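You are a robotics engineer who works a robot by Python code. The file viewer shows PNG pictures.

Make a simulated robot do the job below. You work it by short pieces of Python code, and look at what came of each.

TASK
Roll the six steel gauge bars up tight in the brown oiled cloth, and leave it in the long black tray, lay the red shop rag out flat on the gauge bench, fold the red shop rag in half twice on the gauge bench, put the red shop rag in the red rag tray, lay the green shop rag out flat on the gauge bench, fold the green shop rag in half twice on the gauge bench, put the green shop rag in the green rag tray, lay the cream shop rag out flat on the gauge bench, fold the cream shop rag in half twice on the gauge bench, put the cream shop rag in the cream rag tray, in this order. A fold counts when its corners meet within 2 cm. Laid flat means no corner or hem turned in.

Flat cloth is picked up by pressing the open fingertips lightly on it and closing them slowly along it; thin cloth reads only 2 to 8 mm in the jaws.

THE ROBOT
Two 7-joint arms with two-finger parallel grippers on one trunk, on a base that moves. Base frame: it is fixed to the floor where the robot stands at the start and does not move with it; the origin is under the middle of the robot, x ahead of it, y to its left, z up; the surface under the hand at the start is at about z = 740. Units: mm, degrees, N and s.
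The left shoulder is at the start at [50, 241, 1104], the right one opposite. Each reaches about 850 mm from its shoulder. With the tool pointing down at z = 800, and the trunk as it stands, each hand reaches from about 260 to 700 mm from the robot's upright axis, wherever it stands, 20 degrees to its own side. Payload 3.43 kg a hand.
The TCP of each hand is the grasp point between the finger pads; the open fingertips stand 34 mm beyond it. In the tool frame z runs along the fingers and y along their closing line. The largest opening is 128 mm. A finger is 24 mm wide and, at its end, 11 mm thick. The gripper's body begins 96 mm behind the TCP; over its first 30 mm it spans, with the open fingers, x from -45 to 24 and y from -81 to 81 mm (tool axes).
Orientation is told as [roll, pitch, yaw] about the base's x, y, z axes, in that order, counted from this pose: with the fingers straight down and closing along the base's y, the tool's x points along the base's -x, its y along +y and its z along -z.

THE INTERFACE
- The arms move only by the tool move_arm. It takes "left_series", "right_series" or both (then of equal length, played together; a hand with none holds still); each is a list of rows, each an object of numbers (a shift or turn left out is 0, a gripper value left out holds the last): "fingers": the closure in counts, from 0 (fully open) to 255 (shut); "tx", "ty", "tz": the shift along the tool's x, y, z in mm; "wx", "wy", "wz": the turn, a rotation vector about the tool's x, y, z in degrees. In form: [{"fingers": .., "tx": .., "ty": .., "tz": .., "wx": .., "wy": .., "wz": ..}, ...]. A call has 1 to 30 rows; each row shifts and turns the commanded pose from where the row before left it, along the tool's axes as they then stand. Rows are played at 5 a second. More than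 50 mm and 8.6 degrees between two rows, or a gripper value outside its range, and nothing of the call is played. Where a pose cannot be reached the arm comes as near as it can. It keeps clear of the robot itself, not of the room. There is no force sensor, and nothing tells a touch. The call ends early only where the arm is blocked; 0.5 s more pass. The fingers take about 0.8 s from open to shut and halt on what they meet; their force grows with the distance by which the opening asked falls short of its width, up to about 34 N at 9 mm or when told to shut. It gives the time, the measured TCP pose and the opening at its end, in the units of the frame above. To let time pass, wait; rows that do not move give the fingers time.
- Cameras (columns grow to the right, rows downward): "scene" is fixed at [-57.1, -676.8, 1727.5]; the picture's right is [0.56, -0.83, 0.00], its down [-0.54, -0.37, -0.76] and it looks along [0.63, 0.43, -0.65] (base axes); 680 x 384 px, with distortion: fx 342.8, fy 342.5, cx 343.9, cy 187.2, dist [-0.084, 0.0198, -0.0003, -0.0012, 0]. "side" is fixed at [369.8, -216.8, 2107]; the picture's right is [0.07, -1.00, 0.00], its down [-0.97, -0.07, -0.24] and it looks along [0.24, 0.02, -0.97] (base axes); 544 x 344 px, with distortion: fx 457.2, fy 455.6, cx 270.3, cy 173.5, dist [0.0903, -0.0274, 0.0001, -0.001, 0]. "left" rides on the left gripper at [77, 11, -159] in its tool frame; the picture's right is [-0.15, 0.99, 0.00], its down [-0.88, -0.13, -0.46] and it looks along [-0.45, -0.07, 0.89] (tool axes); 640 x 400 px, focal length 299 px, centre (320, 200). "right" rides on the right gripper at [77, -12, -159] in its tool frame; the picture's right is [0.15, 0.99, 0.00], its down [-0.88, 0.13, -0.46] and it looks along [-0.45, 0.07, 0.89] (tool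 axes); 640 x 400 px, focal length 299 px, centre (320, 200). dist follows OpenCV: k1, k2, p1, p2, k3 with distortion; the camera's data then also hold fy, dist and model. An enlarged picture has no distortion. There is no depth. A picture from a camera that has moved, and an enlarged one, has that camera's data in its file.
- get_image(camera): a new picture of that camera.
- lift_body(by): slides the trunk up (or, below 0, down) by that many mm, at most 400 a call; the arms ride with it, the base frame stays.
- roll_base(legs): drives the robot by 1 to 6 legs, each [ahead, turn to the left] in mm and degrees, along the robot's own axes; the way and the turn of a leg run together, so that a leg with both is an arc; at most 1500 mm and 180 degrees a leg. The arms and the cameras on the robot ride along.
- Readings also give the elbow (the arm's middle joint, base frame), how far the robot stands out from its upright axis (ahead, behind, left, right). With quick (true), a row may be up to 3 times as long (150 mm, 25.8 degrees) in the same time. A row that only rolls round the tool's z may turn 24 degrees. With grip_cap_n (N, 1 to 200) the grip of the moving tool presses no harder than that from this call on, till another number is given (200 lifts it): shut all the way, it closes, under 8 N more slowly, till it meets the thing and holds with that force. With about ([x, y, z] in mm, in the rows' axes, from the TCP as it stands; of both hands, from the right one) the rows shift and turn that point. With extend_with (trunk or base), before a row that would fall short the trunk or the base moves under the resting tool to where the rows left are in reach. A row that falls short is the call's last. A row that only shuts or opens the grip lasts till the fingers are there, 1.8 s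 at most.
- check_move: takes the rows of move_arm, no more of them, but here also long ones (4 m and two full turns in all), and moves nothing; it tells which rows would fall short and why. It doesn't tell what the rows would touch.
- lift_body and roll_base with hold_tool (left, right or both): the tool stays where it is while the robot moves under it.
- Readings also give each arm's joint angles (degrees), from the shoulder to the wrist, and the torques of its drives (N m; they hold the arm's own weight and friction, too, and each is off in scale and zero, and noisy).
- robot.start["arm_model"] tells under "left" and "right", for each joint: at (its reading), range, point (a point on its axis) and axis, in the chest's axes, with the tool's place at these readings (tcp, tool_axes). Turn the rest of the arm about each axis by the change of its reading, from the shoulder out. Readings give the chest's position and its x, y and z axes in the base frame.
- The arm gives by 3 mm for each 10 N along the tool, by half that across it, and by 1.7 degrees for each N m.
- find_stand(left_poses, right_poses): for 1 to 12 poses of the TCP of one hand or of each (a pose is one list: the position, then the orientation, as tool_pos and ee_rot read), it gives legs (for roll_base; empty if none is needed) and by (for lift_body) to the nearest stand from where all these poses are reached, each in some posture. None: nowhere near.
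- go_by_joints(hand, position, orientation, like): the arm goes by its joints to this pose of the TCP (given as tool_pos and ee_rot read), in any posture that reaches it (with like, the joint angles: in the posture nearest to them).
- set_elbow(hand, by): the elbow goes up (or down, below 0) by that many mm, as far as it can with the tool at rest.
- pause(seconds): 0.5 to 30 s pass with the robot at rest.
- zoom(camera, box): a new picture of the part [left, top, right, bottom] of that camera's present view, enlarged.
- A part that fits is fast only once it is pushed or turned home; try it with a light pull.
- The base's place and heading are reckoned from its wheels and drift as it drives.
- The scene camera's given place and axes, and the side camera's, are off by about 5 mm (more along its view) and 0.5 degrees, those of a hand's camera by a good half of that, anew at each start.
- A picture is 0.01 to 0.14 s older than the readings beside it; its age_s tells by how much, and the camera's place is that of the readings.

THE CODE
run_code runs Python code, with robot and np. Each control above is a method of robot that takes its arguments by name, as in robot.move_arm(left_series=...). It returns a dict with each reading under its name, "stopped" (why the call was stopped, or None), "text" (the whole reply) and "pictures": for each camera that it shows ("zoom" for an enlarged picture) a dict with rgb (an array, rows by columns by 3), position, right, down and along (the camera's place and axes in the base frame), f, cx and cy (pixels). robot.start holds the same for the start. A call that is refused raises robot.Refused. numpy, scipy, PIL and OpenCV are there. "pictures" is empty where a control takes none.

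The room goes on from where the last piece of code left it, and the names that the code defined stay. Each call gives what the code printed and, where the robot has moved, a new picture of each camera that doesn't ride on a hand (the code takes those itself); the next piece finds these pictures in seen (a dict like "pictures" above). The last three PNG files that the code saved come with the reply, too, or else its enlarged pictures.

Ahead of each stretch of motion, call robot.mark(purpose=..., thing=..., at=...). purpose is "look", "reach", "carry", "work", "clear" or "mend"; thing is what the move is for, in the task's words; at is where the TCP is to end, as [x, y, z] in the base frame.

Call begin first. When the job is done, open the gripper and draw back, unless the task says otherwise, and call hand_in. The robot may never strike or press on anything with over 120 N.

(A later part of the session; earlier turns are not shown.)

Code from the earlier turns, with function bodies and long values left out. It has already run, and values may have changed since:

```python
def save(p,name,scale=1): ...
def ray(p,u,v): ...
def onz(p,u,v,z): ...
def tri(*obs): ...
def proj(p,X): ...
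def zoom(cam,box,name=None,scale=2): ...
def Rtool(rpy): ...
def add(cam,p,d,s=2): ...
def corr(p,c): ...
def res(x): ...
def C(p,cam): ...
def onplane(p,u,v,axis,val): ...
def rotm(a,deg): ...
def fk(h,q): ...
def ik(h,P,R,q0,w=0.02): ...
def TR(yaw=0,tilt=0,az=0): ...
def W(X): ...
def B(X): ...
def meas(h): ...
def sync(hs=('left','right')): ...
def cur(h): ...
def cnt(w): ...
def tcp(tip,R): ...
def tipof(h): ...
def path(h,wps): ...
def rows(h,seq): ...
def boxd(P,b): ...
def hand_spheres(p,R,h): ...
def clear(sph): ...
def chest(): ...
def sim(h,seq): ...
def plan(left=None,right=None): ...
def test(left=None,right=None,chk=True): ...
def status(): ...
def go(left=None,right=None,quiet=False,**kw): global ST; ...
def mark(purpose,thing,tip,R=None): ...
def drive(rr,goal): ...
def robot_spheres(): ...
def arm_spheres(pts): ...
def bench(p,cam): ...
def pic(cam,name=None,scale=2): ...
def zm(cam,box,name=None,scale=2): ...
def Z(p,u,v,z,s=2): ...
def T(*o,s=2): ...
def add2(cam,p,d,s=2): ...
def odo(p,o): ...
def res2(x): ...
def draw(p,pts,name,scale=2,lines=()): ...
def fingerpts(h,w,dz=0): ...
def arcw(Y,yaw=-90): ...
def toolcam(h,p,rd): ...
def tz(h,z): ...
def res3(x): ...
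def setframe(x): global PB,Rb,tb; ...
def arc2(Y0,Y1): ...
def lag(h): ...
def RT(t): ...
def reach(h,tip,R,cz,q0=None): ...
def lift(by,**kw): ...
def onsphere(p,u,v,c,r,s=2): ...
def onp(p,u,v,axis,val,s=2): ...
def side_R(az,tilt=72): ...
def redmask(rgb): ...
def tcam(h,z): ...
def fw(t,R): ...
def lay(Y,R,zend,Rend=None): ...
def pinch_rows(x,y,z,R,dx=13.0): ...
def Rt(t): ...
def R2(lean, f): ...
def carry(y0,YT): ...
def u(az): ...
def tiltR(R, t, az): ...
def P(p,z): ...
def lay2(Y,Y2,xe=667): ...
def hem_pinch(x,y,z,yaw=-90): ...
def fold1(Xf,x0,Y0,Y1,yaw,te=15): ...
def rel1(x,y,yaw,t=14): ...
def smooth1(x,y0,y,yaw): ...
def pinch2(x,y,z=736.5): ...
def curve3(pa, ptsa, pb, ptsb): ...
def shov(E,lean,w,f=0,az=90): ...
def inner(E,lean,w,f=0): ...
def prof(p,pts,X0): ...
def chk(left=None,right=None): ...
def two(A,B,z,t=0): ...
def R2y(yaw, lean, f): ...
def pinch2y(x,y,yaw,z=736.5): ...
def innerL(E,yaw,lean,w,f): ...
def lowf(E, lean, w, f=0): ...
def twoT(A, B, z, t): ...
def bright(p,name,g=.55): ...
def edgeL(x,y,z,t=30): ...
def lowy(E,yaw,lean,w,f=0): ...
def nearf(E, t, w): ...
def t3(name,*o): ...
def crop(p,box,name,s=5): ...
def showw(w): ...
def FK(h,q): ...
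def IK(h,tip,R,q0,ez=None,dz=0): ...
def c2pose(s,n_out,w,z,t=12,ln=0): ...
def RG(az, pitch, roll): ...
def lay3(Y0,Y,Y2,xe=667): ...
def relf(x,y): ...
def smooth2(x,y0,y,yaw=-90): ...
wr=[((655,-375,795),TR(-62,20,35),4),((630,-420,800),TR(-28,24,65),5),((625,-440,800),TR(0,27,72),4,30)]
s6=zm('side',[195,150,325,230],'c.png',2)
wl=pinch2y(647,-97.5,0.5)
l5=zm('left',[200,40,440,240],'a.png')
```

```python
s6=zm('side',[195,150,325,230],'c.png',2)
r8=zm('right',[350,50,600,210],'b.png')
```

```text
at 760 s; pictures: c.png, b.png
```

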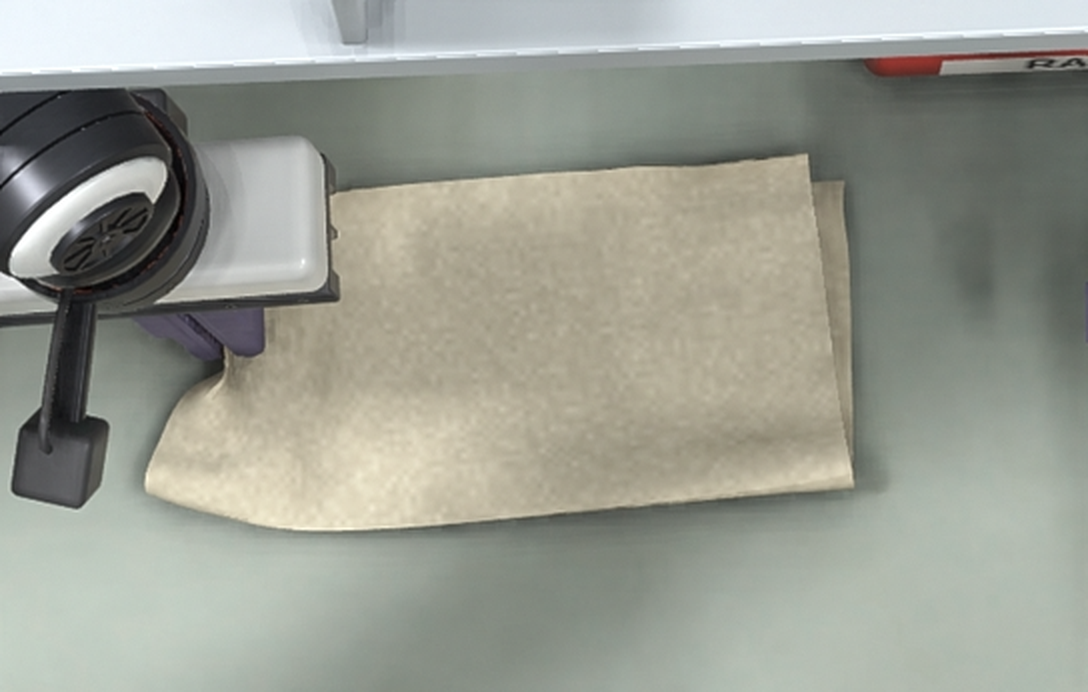

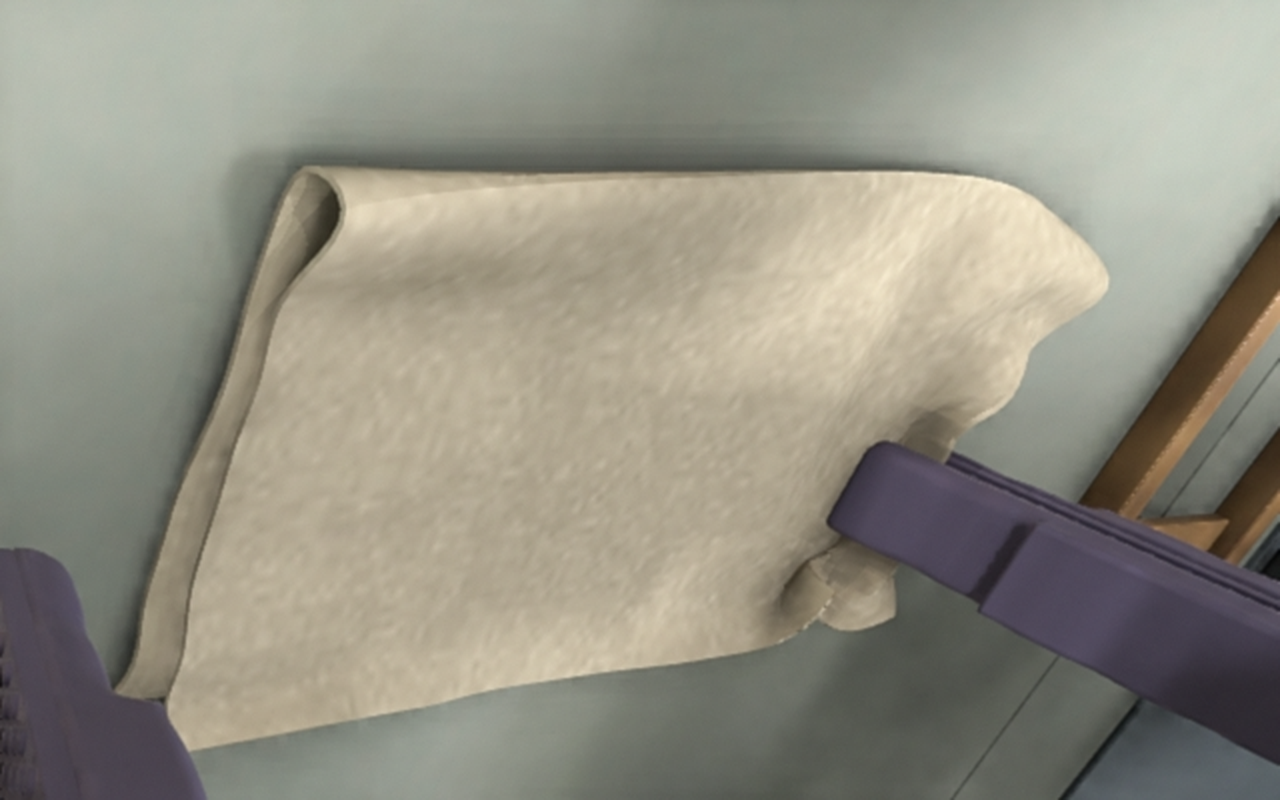

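```python
c1=Z(s6,845,181,742.5);c2=Z(s6,807,154,745);print(c1.round(1),c2.round(1),(c2-c1).round(1),Z(s6,853,488,748).round(1))
wr=[(*lowf((660,-350,775),-25,30,8),4),(*lowf((682,-300,757),-25,30,4),3),(*lowf((682,-300,744.3),-25,30,4),2),(*lowf((670,-307.5,744.3),-25,30,4),4),(None,None,1)]
test(right=wr)
mark('mend','cream shop rag',*wr[-2][:2])
go(right=wr)
s6=zm('side',[195,150,325,230],'c.png',2)
r8=zm('right',[200,40,480,240],'b.png')
```

```text
[ 694.  -340.9  742.5] [ 704.2 -327.2  745. ] [10.2 13.7  2.5] [ 577.7 -337.7  748. ]
 sim right ik err 0.0 clearance (21, 'shelf', 26, 5) q end [  76.   31. -105.   84.  -85.   45. -134.] j4 80.0 103.0 |j6| 47.0 |j7| 140.0
  right 14 rows, max step 32.4 mm 1.3 deg
  hand-hand gap (89, 8)
   every row is in reach
t 763.1
left tip [ 647.  -112.9  741. ] err [-0.   4.   4.6] 1.2deg w 3.2 elbow [ 466.  153. 1063.] q [ 64.  33. -84.  88.  71. -76.  57.]
right tip [ 671.8 -291.1  754.5] err [2.1 2.8 3.9] 0.3deg w 29.7 elbow [ 486. -626. 1113.] q [  77.   31. -105.   84.  -85.   46. -133.]
at 763 s; pictures: scene, side, c.png, b.png
```

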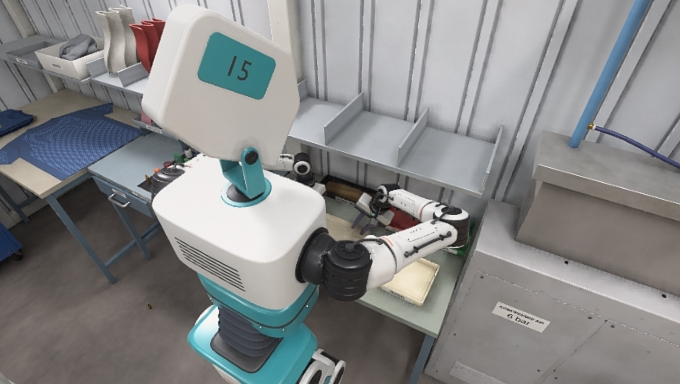

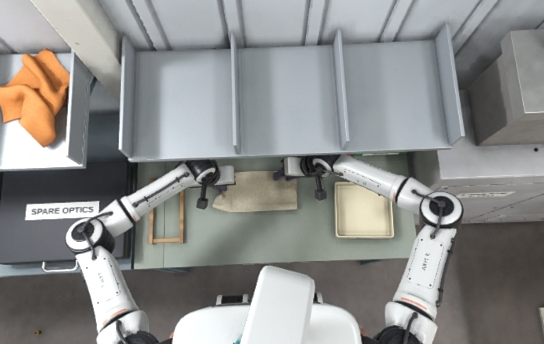

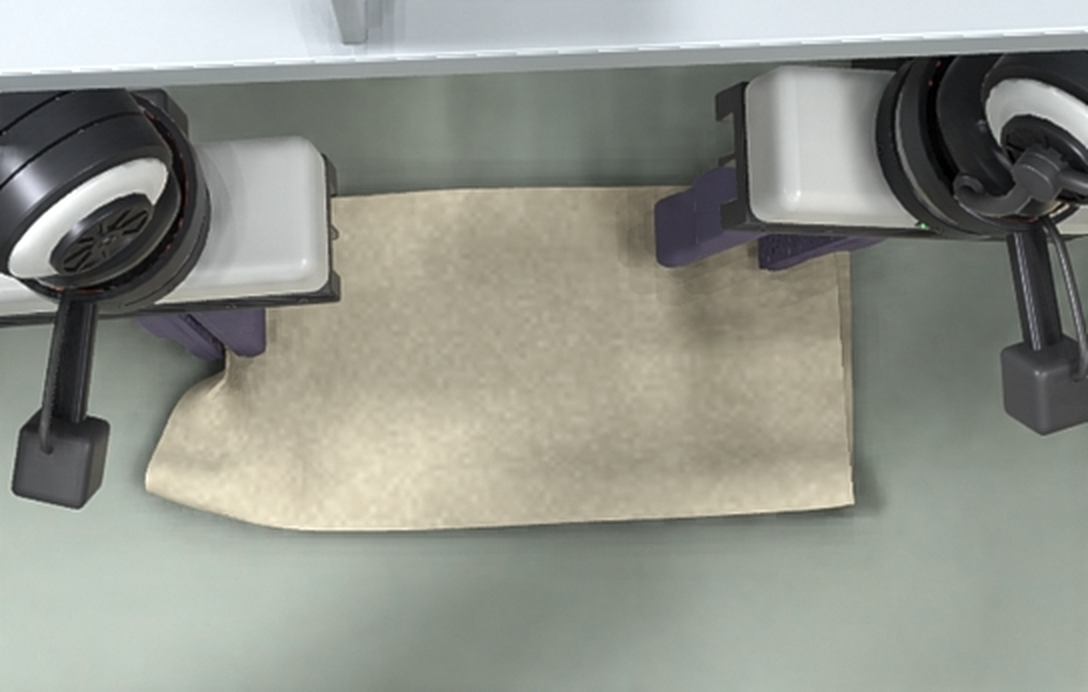

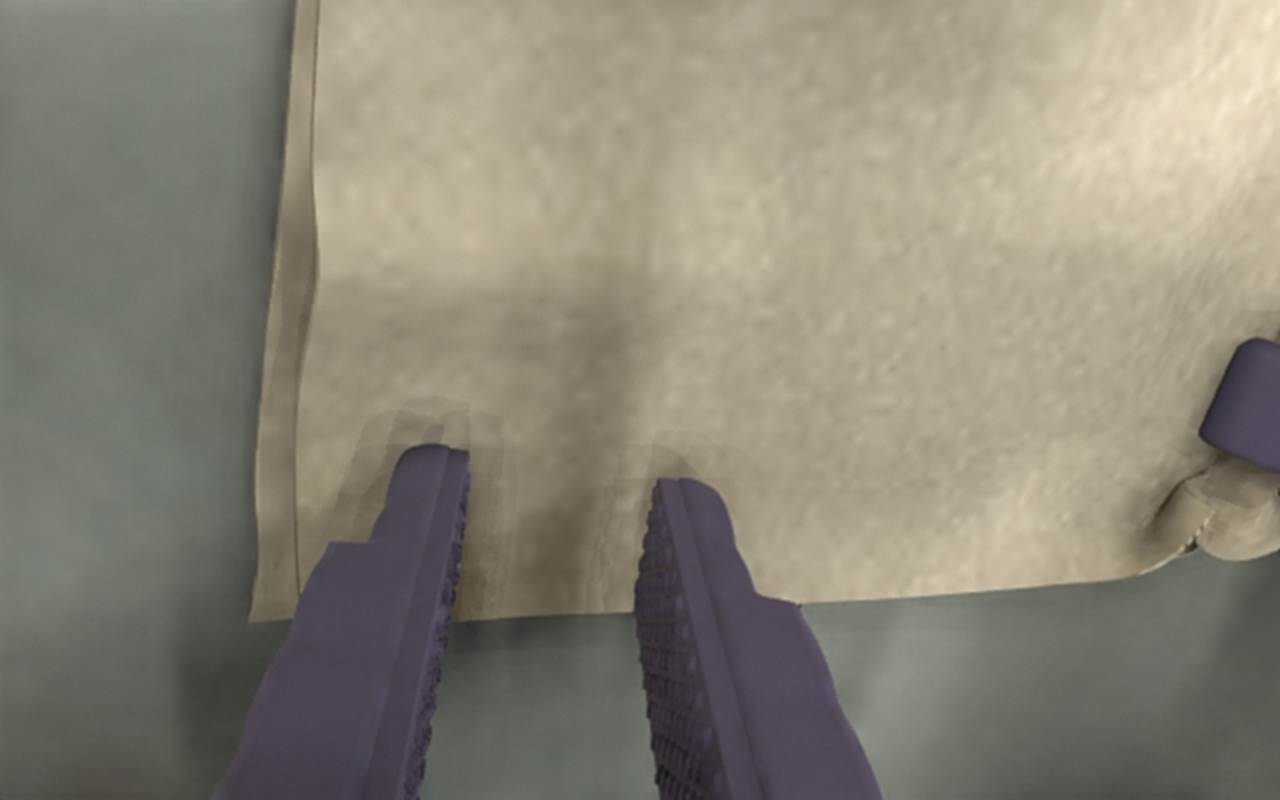

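```python
wl=[((646,-121,765),R2y(0.5,8,5),2),((645,-140,797),R2y(1,11,12),3),((645,-170,820),R2y(1,13,15),2),((645,-213,829),R2y(2,15,16),3),((645,-254,815),R2y(3,17,15),3),((646,-282,789),R2y(3,17,11),3),((646.5,-299,765),R2y(3,17,7),3),((646.5,-305,754),R2y(3,17,6),2),(None,None,1)]
wr=[(None,None,6),(*lowf((670,-308,765),-25,30,6),2),((650,-380,790),TR(0,27,76),4),((632,-425,795),TR(0,27,74),3)]
test(wl,wr)
```

```text
sim left ik err 0.0 clearance (24, 'shelf', 8, 5) q end [ 61.  12. -82.  82.  62. -69.  71.] j4 82.0 109.0 |j6| 75.0 |j7| 79.0
 sim right ik err 0.0 clearance (24, 'shelf', 27, 8) q end [  81.   58. -105.  102.  -83.   46. -142.] j4 84.0 102.0 |j6| 46.0 |j7| 142.0
  left 22 rows, max step 18.5 mm 2.5 deg
  right 22 rows, max step 29.3 mm 1.0 deg
  hand-hand gap (60, 8)
   every row is in reach
at 763 s; pictures: scene, side
```

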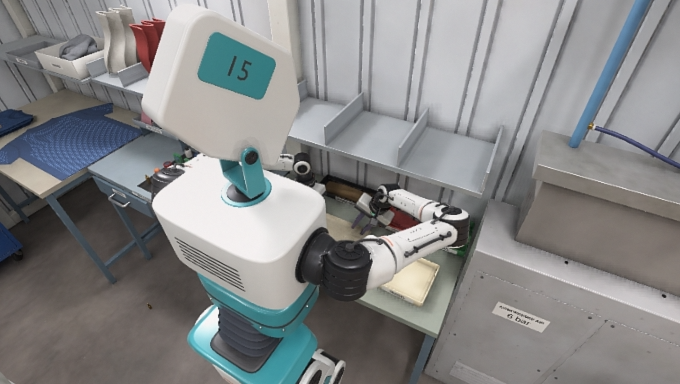

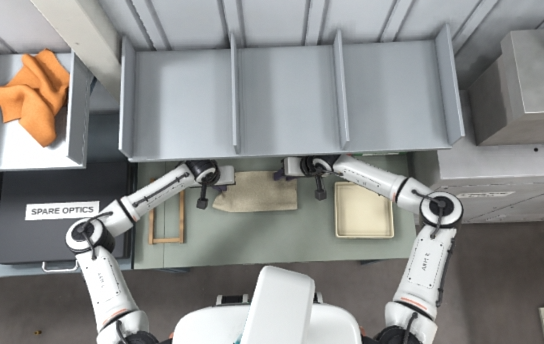

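```python
wl_end=wl[6:];wl=wl[:6]
mark('work','cream shop rag',wl_end[1][0],wl_end[1][1])
go(wl,wr)
l5=zm('left',[160,20,480,260],'a.png');r7=zm('right',[330,50,600,220],'b.png')
s6=zm('side',[225,150,325,220],'c.png',2)
```

```text
t 766.8
left tip [ 645.1 -279.2  788.6] err [-0.9  2.6 -0.4] 0.4deg w 2.9 elbow [ 493.   77. 1049.] q [ 63.  18. -82.  93.  58. -72.  76.]
right tip [ 631.8 -424.   796.5] err [-0.2  1.2  1.6] 0.4deg w 30.1 elbow [ 394. -734. 1148.] q [  81.   57. -105.  103.  -84.   46. -142.]
at 767 s; pictures: scene, side, a.png, b.png, c.png
```

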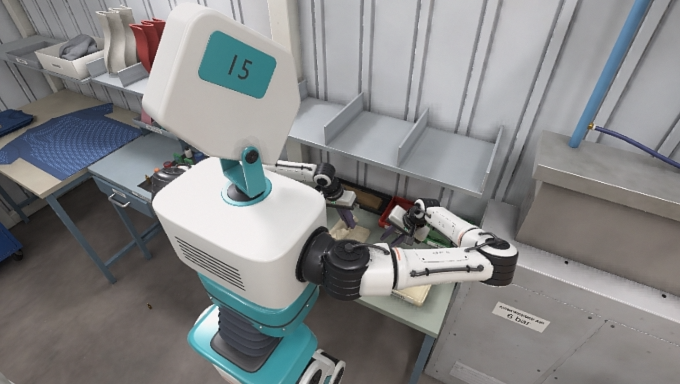

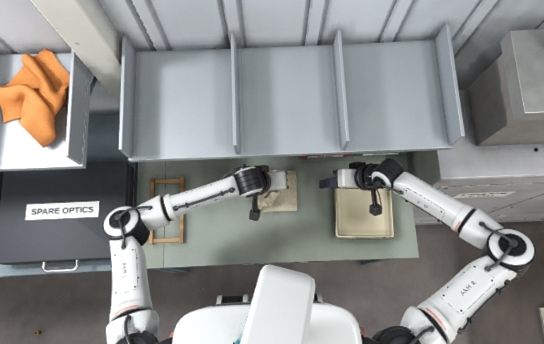

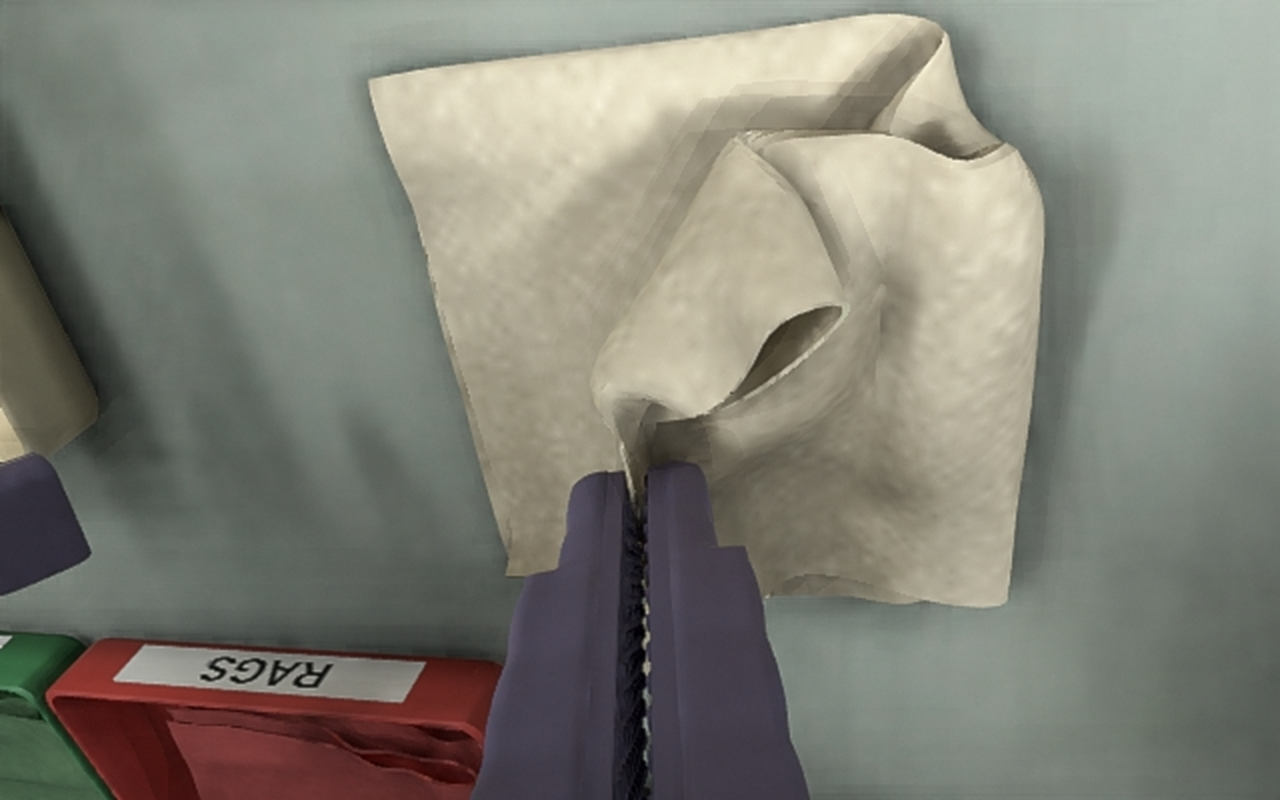

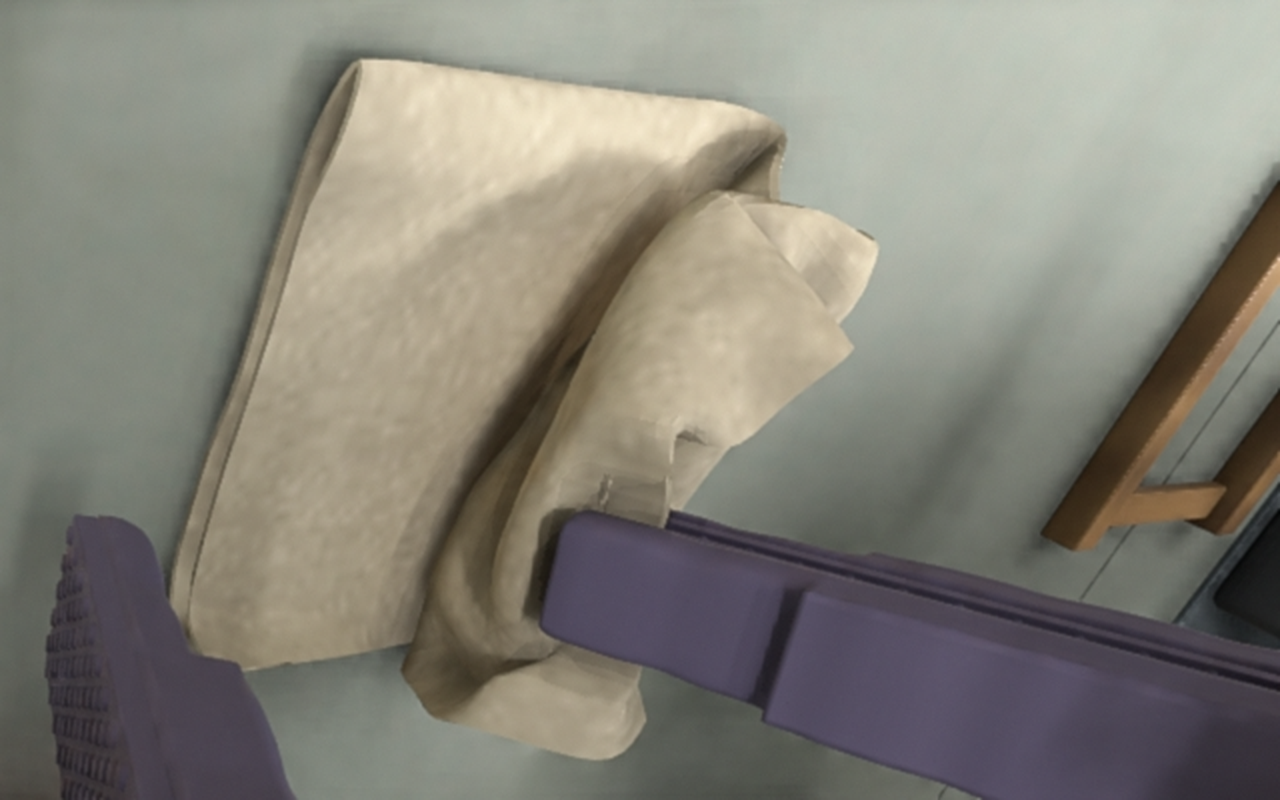

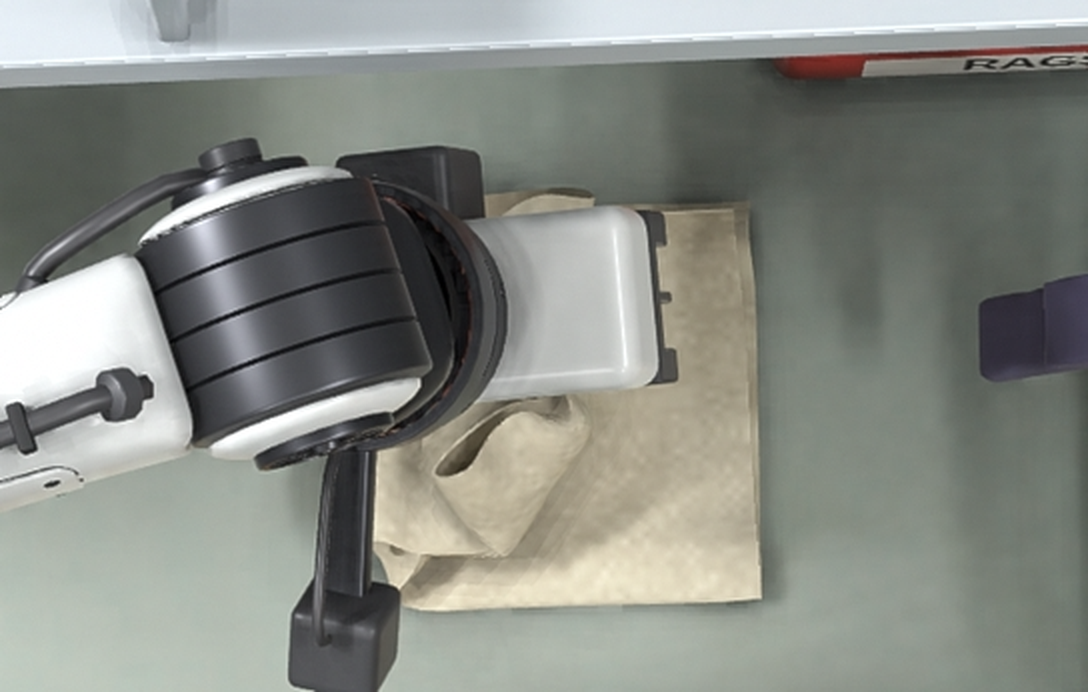

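```python
go(wl_end)
l5=zm('left',[160,20,480,260],'a.png');r7=zm('right',[330,50,600,220],'b.png')
s6=zm('side',[225,150,325,220],'c.png',2)
```

```text
t 768.2
left tip [ 646.7 -302.4  753.6] err [ 0.   2.4 -0.4] 0.5deg w 2.9 elbow [ 491.   44. 1030.] q [ 61.  12. -82.  82.  61. -70.  71.]
right tip [ 631.8 -423.8  796.5] err [-0.1  1.4  1.6] 0.4deg w 30.1 elbow [ 395. -733. 1146.] q [  81.   57. -105.  103.  -84.   46. -142.]
at 768 s; pictures: scene, side, a.png, b.png, c.png
```

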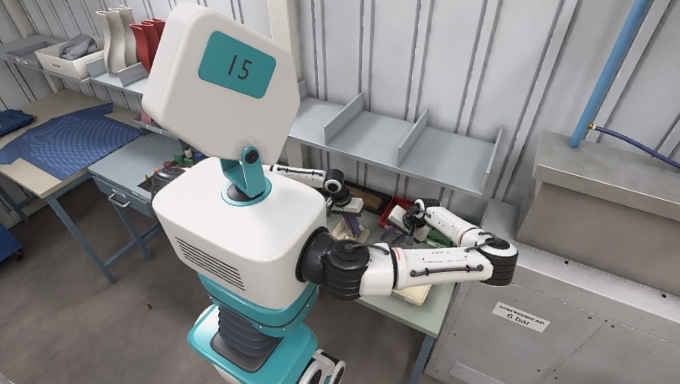

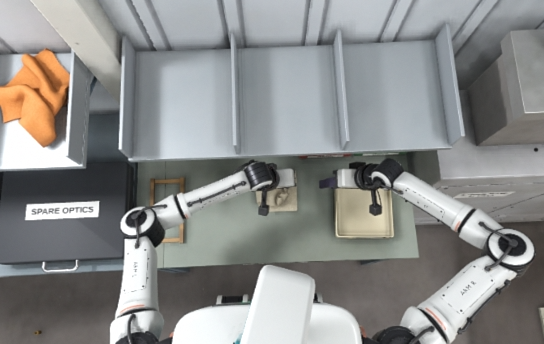

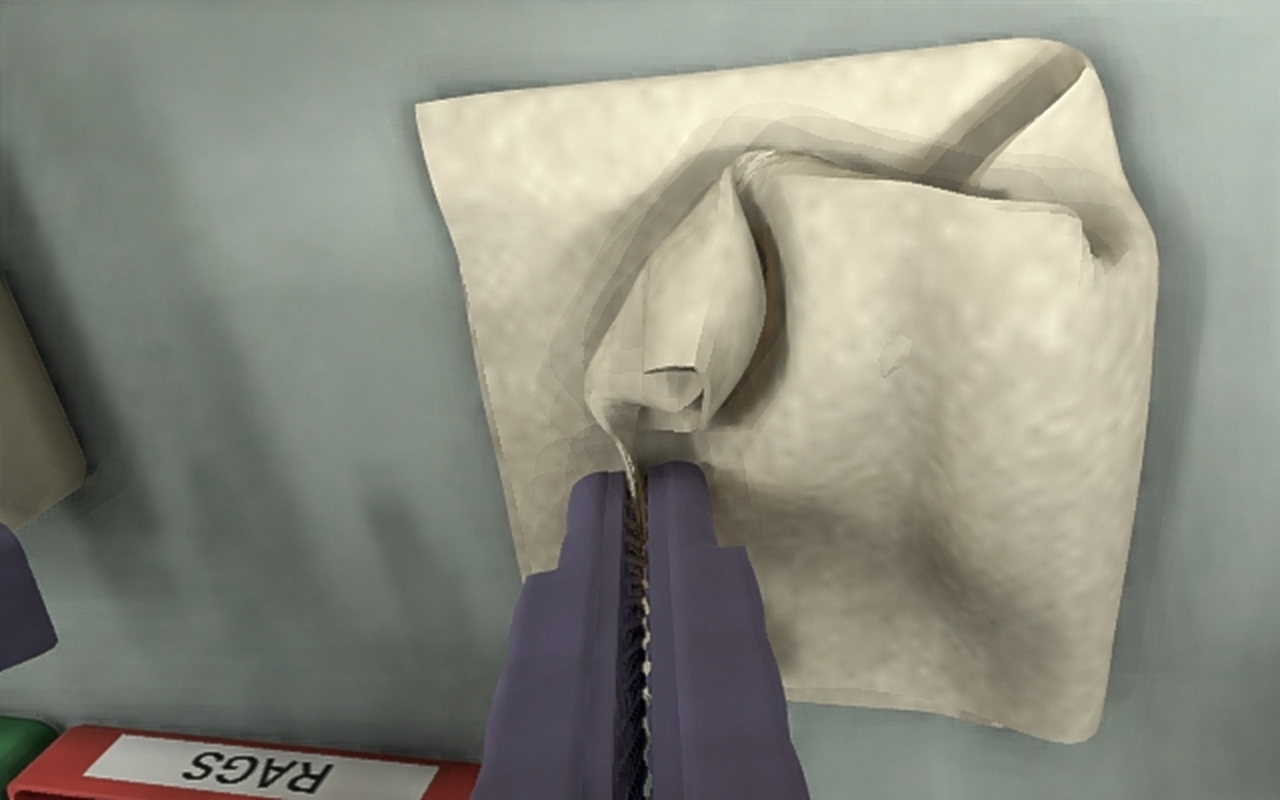

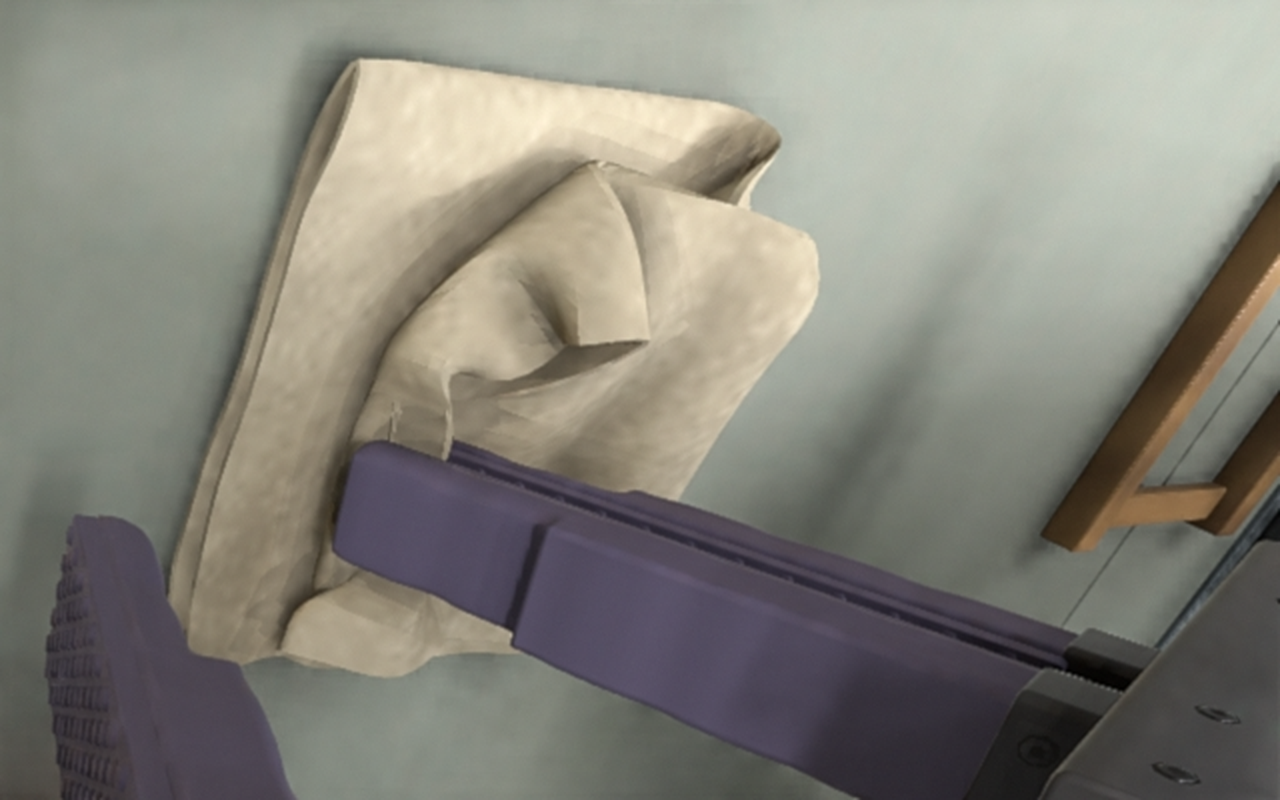

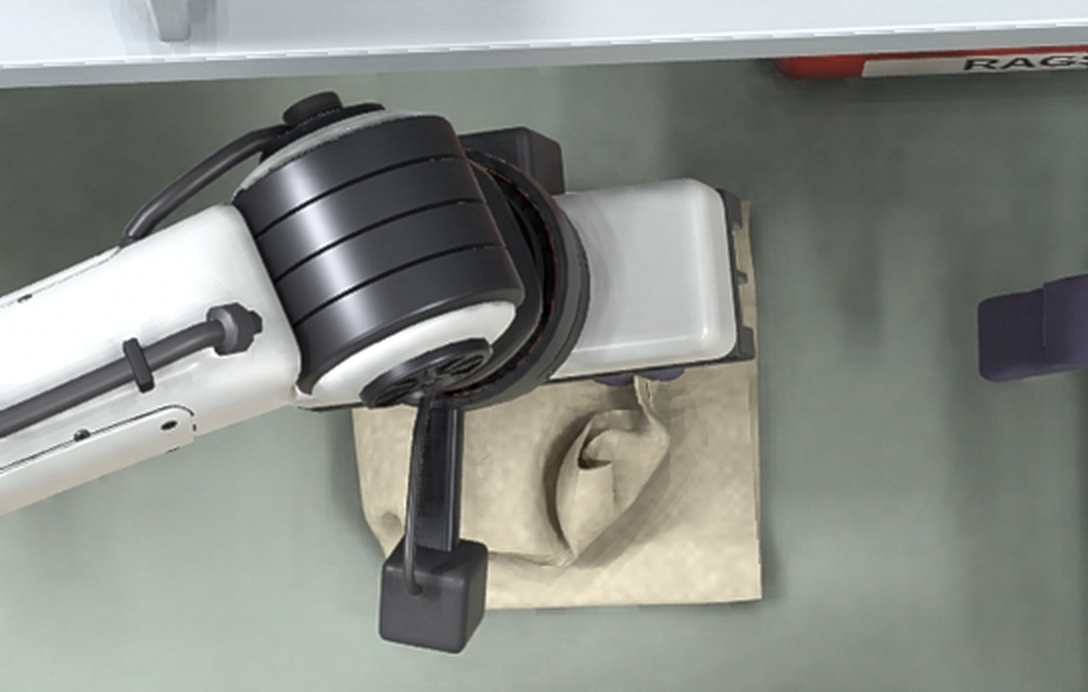

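```python
E0=np.array([646.5,-303.6,753.6])
wl=[(None,None,1,9),(*innerL(E0,3,18,22,6),2,[16,22]),(*innerL(E0,3,19,36,6),3,[29,36,36]),(None,None,3)]
mark('clear','cream shop rag',*wl[-2][:2])
go(wl)
l5=zm('left',[160,20,480,260],'a.png');r7=zm('right',[330,50,600,220],'b.png')
s6=zm('side',[225,150,325,220],'c.png',2)
```

```text
t 771.2
left tip [ 645.3 -317.3  758.2] err [-1.5  2.9 -1. ] 0.8deg w 36.1 elbow [ 492.   40. 1037.] q [ 61.  11. -82.  81.  62. -68.  72.]
right tip [ 631.9 -424.   796.4] err [-0.1  1.2  1.5] 0.4deg w 30.1 elbow [ 396. -733. 1150.] q [  81.   57. -105.  103.  -84.   46. -141.]
at 771 s; pictures: scene, side, a.png, b.png, c.png
```

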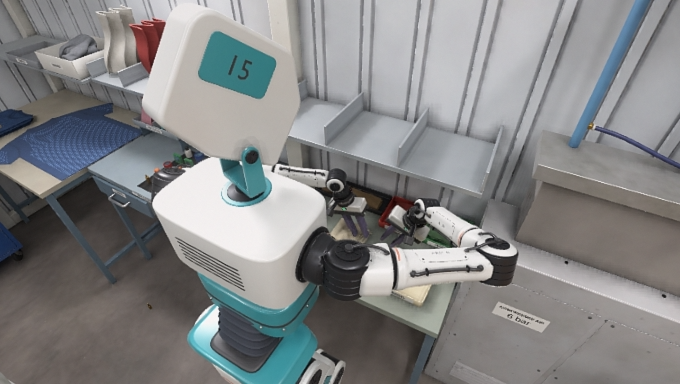

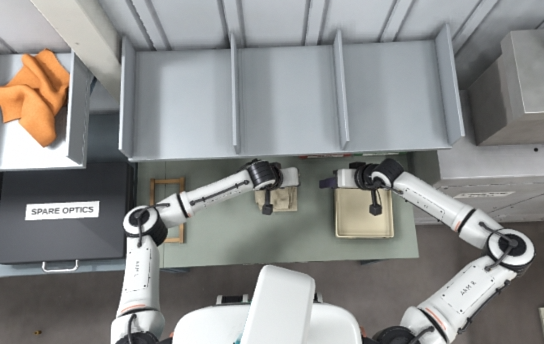

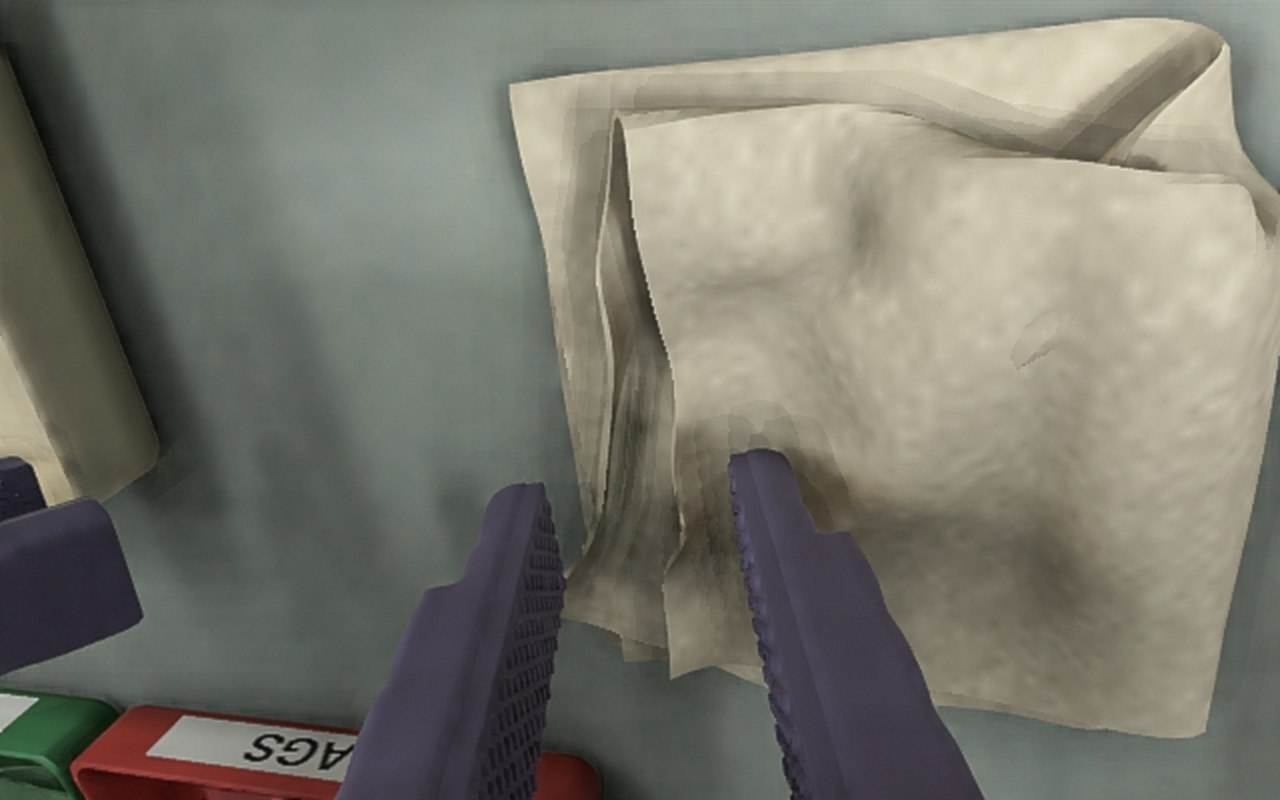

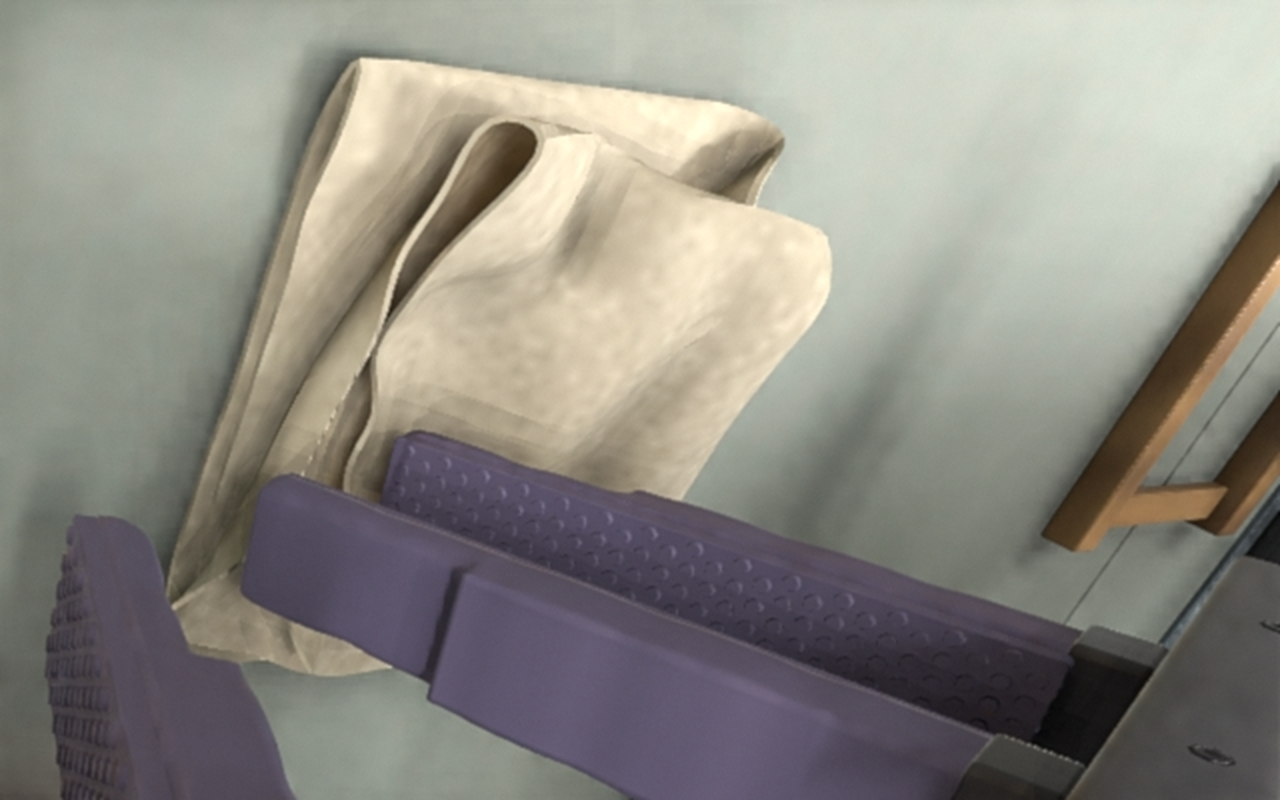

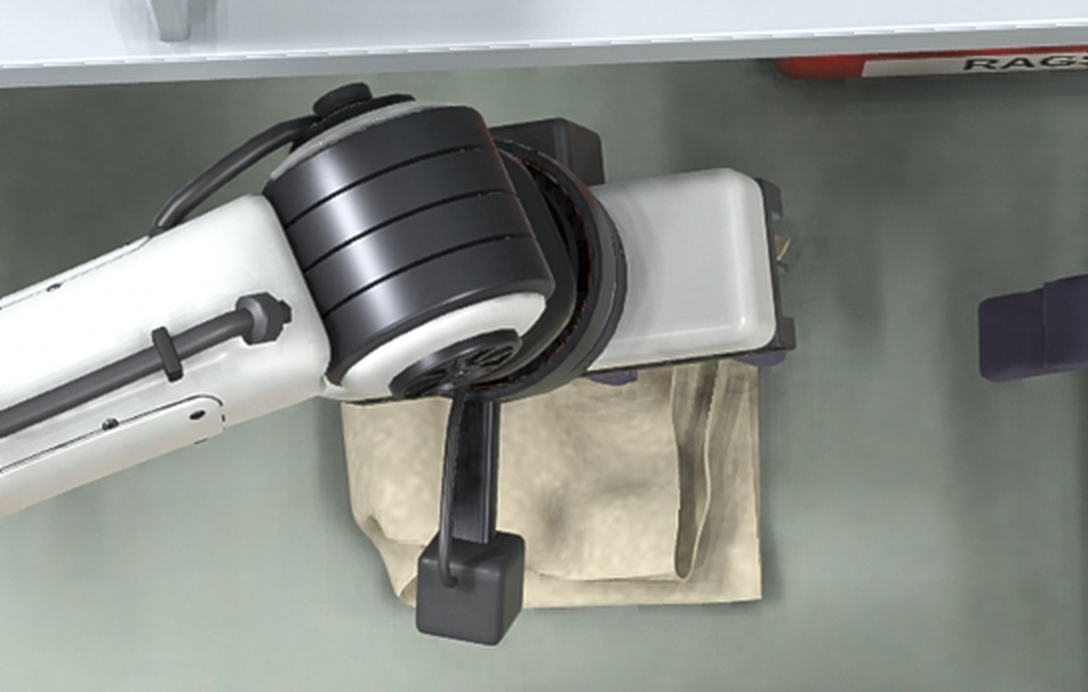

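```python
l6=zm('left',[250,150,400,245],'a.png')
sc=zm('scene',[330,205,385,245],'b.png')
print('near top', t3('nt',(l5,619,116),(r7,520,120),(s6,684,579)))
print('near low',Z(s6,762,600,746).round(1),Z(l5,510,85,746).round(1))
print('hem4');curve3(r7,[(540,150),(500,205),(450,255),(400,310),(375,360),(372,410),(350,470)],l5,[(622,120),(630,200),(650,290),(672,370),(677,430),(683,540),(667,575),(672,678)])
print('hem3');curve3(r7,[(470,145),(440,195),(400,255),(385,320),(360,375),(320,440)],l5,[(613,130),(607,200),(598,285),(610,350),(611,420),(600,520),(568,575)])
for z in (746,752,758): print(z,'c4',Z(l5,672,678,z).round(1),'c3',Z(l5,563,605,z).round(1))
print('c2?',Z(l5,624,660,744).round(1))
print('spine',Z(l5,1207,735,752).round(1),Z(s6,345,420,755).round(1),Z(s6,358,520,760).round(1),Z(s6,400,598,750).round(1))
```

```text
nt [ 570.4 -311.6  763.1] [1.5 0.6 1.8]
near top [ 570.4 -311.6  763.1]
near low [ 566.2 -337.8  746. ] [ 565.6 -335.7  746. ]
hem4
(540, 150) [ 574.2 -308.2  767.4] [0.1 0.1]
(500, 205) [ 584.7 -309.3  764.4] [0. 0.]
(450, 255) [ 595.8 -310.5  758.3] [0. 0.]
(400, 310) [ 608.9 -311.2  751.7] [0. 0.]
(375, 360) [ 619.9 -310.8  749.4] [0.1 0.1]
(372, 410) [ 629.2 -310.2  752.6] [0.1 0.1]
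(350, 470) [ 642.2 -310.8  753.1] [0. 0.]
hem3
(470, 145) [ 576.6 -314.4  757.5] [0. 0.]
(440, 195) [ 585.5 -316.8  757.1] [0.1 0.1]
(400, 255) [ 596.8 -320.3  756. ] [0.1 0.1]
(385, 320) [ 608.8 -319.8  757.5] [0.1 0.1]
(360, 375) [ 619.8 -321.2  757.5] [0.1 0.1]
(320, 440) [ 633.6 -324.5  756.3] [0.1 0.1]
746 c4 [ 698.9 -321.3  746. ] c3 [ 679.  -346.7  746. ]
752 c4 [ 693.9 -319.   752. ] c3 [ 674.6 -343.6  752. ]
758 c4 [ 688.8 -316.7  758. ] c3 [ 670.2 -340.5  758. ]
c2? [ 696.2 -334.1  744. ]
spine [ 696.  -205.4  752. ] [ 625.8 -211.2  755. ] [ 593.3 -214.4  760. ] [ 570.3 -226.3  750. ]
at 771 s; pictures: a.png, b.png
```

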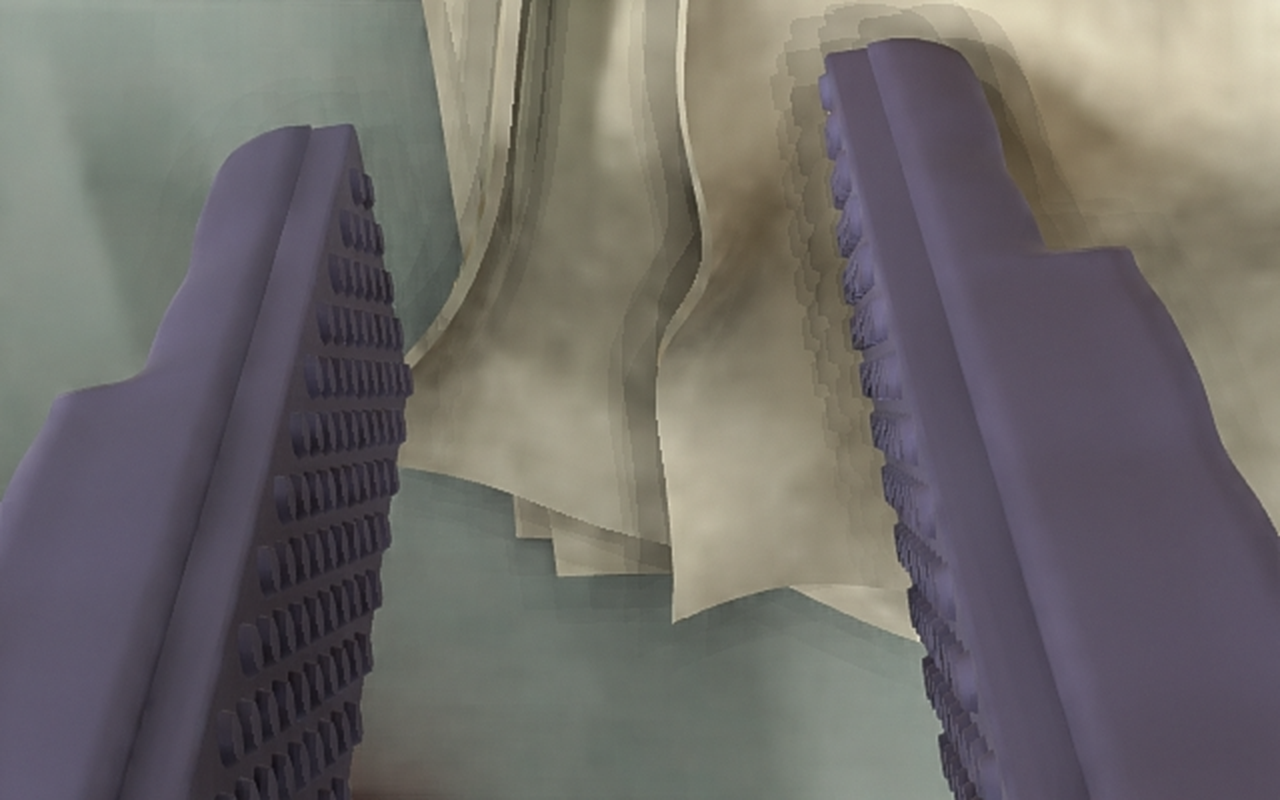

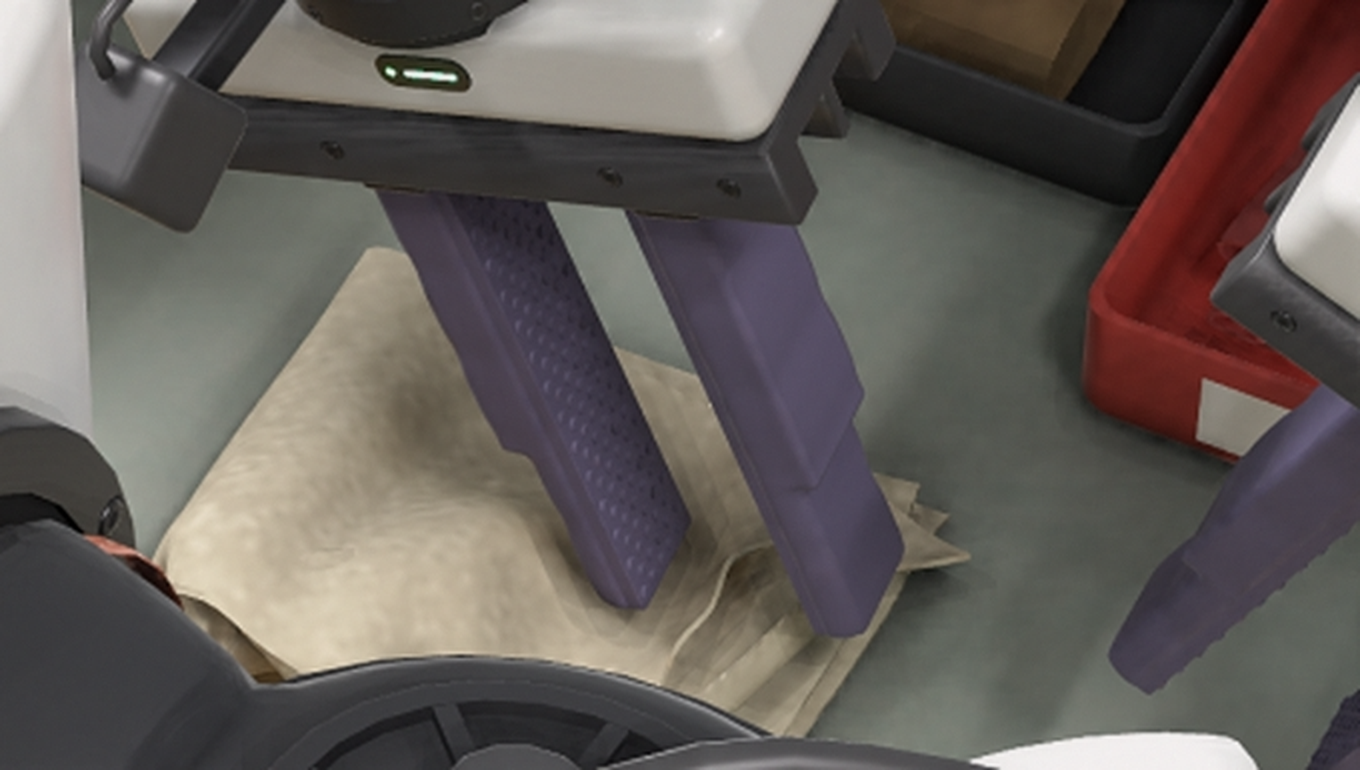

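```python
wl=[(*innerL(E0+[0,2,20],3,19,36,8),2),(*innerL((598,-270,785),0,22,20,6),4,20)]
test(wl)
mark('reach','cream shop rag',*wl[-1][:2])
go(wl)
l5=zm('left',[180,60,460,260],'a.png');r7=zm('right',[330,50,600,220],'b.png')
s6=zm('side',[245,155,315,215],'c.png',2);sc=zm('scene',[330,205,385,245])
```

```text
sim left ik err 0.0 clearance (36, 'shelf', 8, 2) q end [ 60.  24. -81. 101.  63. -69.  74.] j4 84.0 101.0 |j6| 69.0 |j7| 74.0
  left 6 rows, max step 21.0 mm 1.2 deg
  hand-hand gap (58, 1)
   every row is in reach
t 772.8
left tip [ 598.7 -276.5  788.2] err [ 1.   2.6 -0.4] 0.3deg w 20.0 elbow [ 471.  106. 1034.] q [ 60.  24. -80. 101.  62. -69.  74.]
right tip [ 631.8 -423.8  796.5] err [-0.1  1.4  1.6] 0.4deg w 30.1 elbow [ 396. -733. 1150.] q [  81.   57. -105.  103.  -84.   46. -142.]
at 773 s; pictures: scene, side, a.png, b.png, c.png
```

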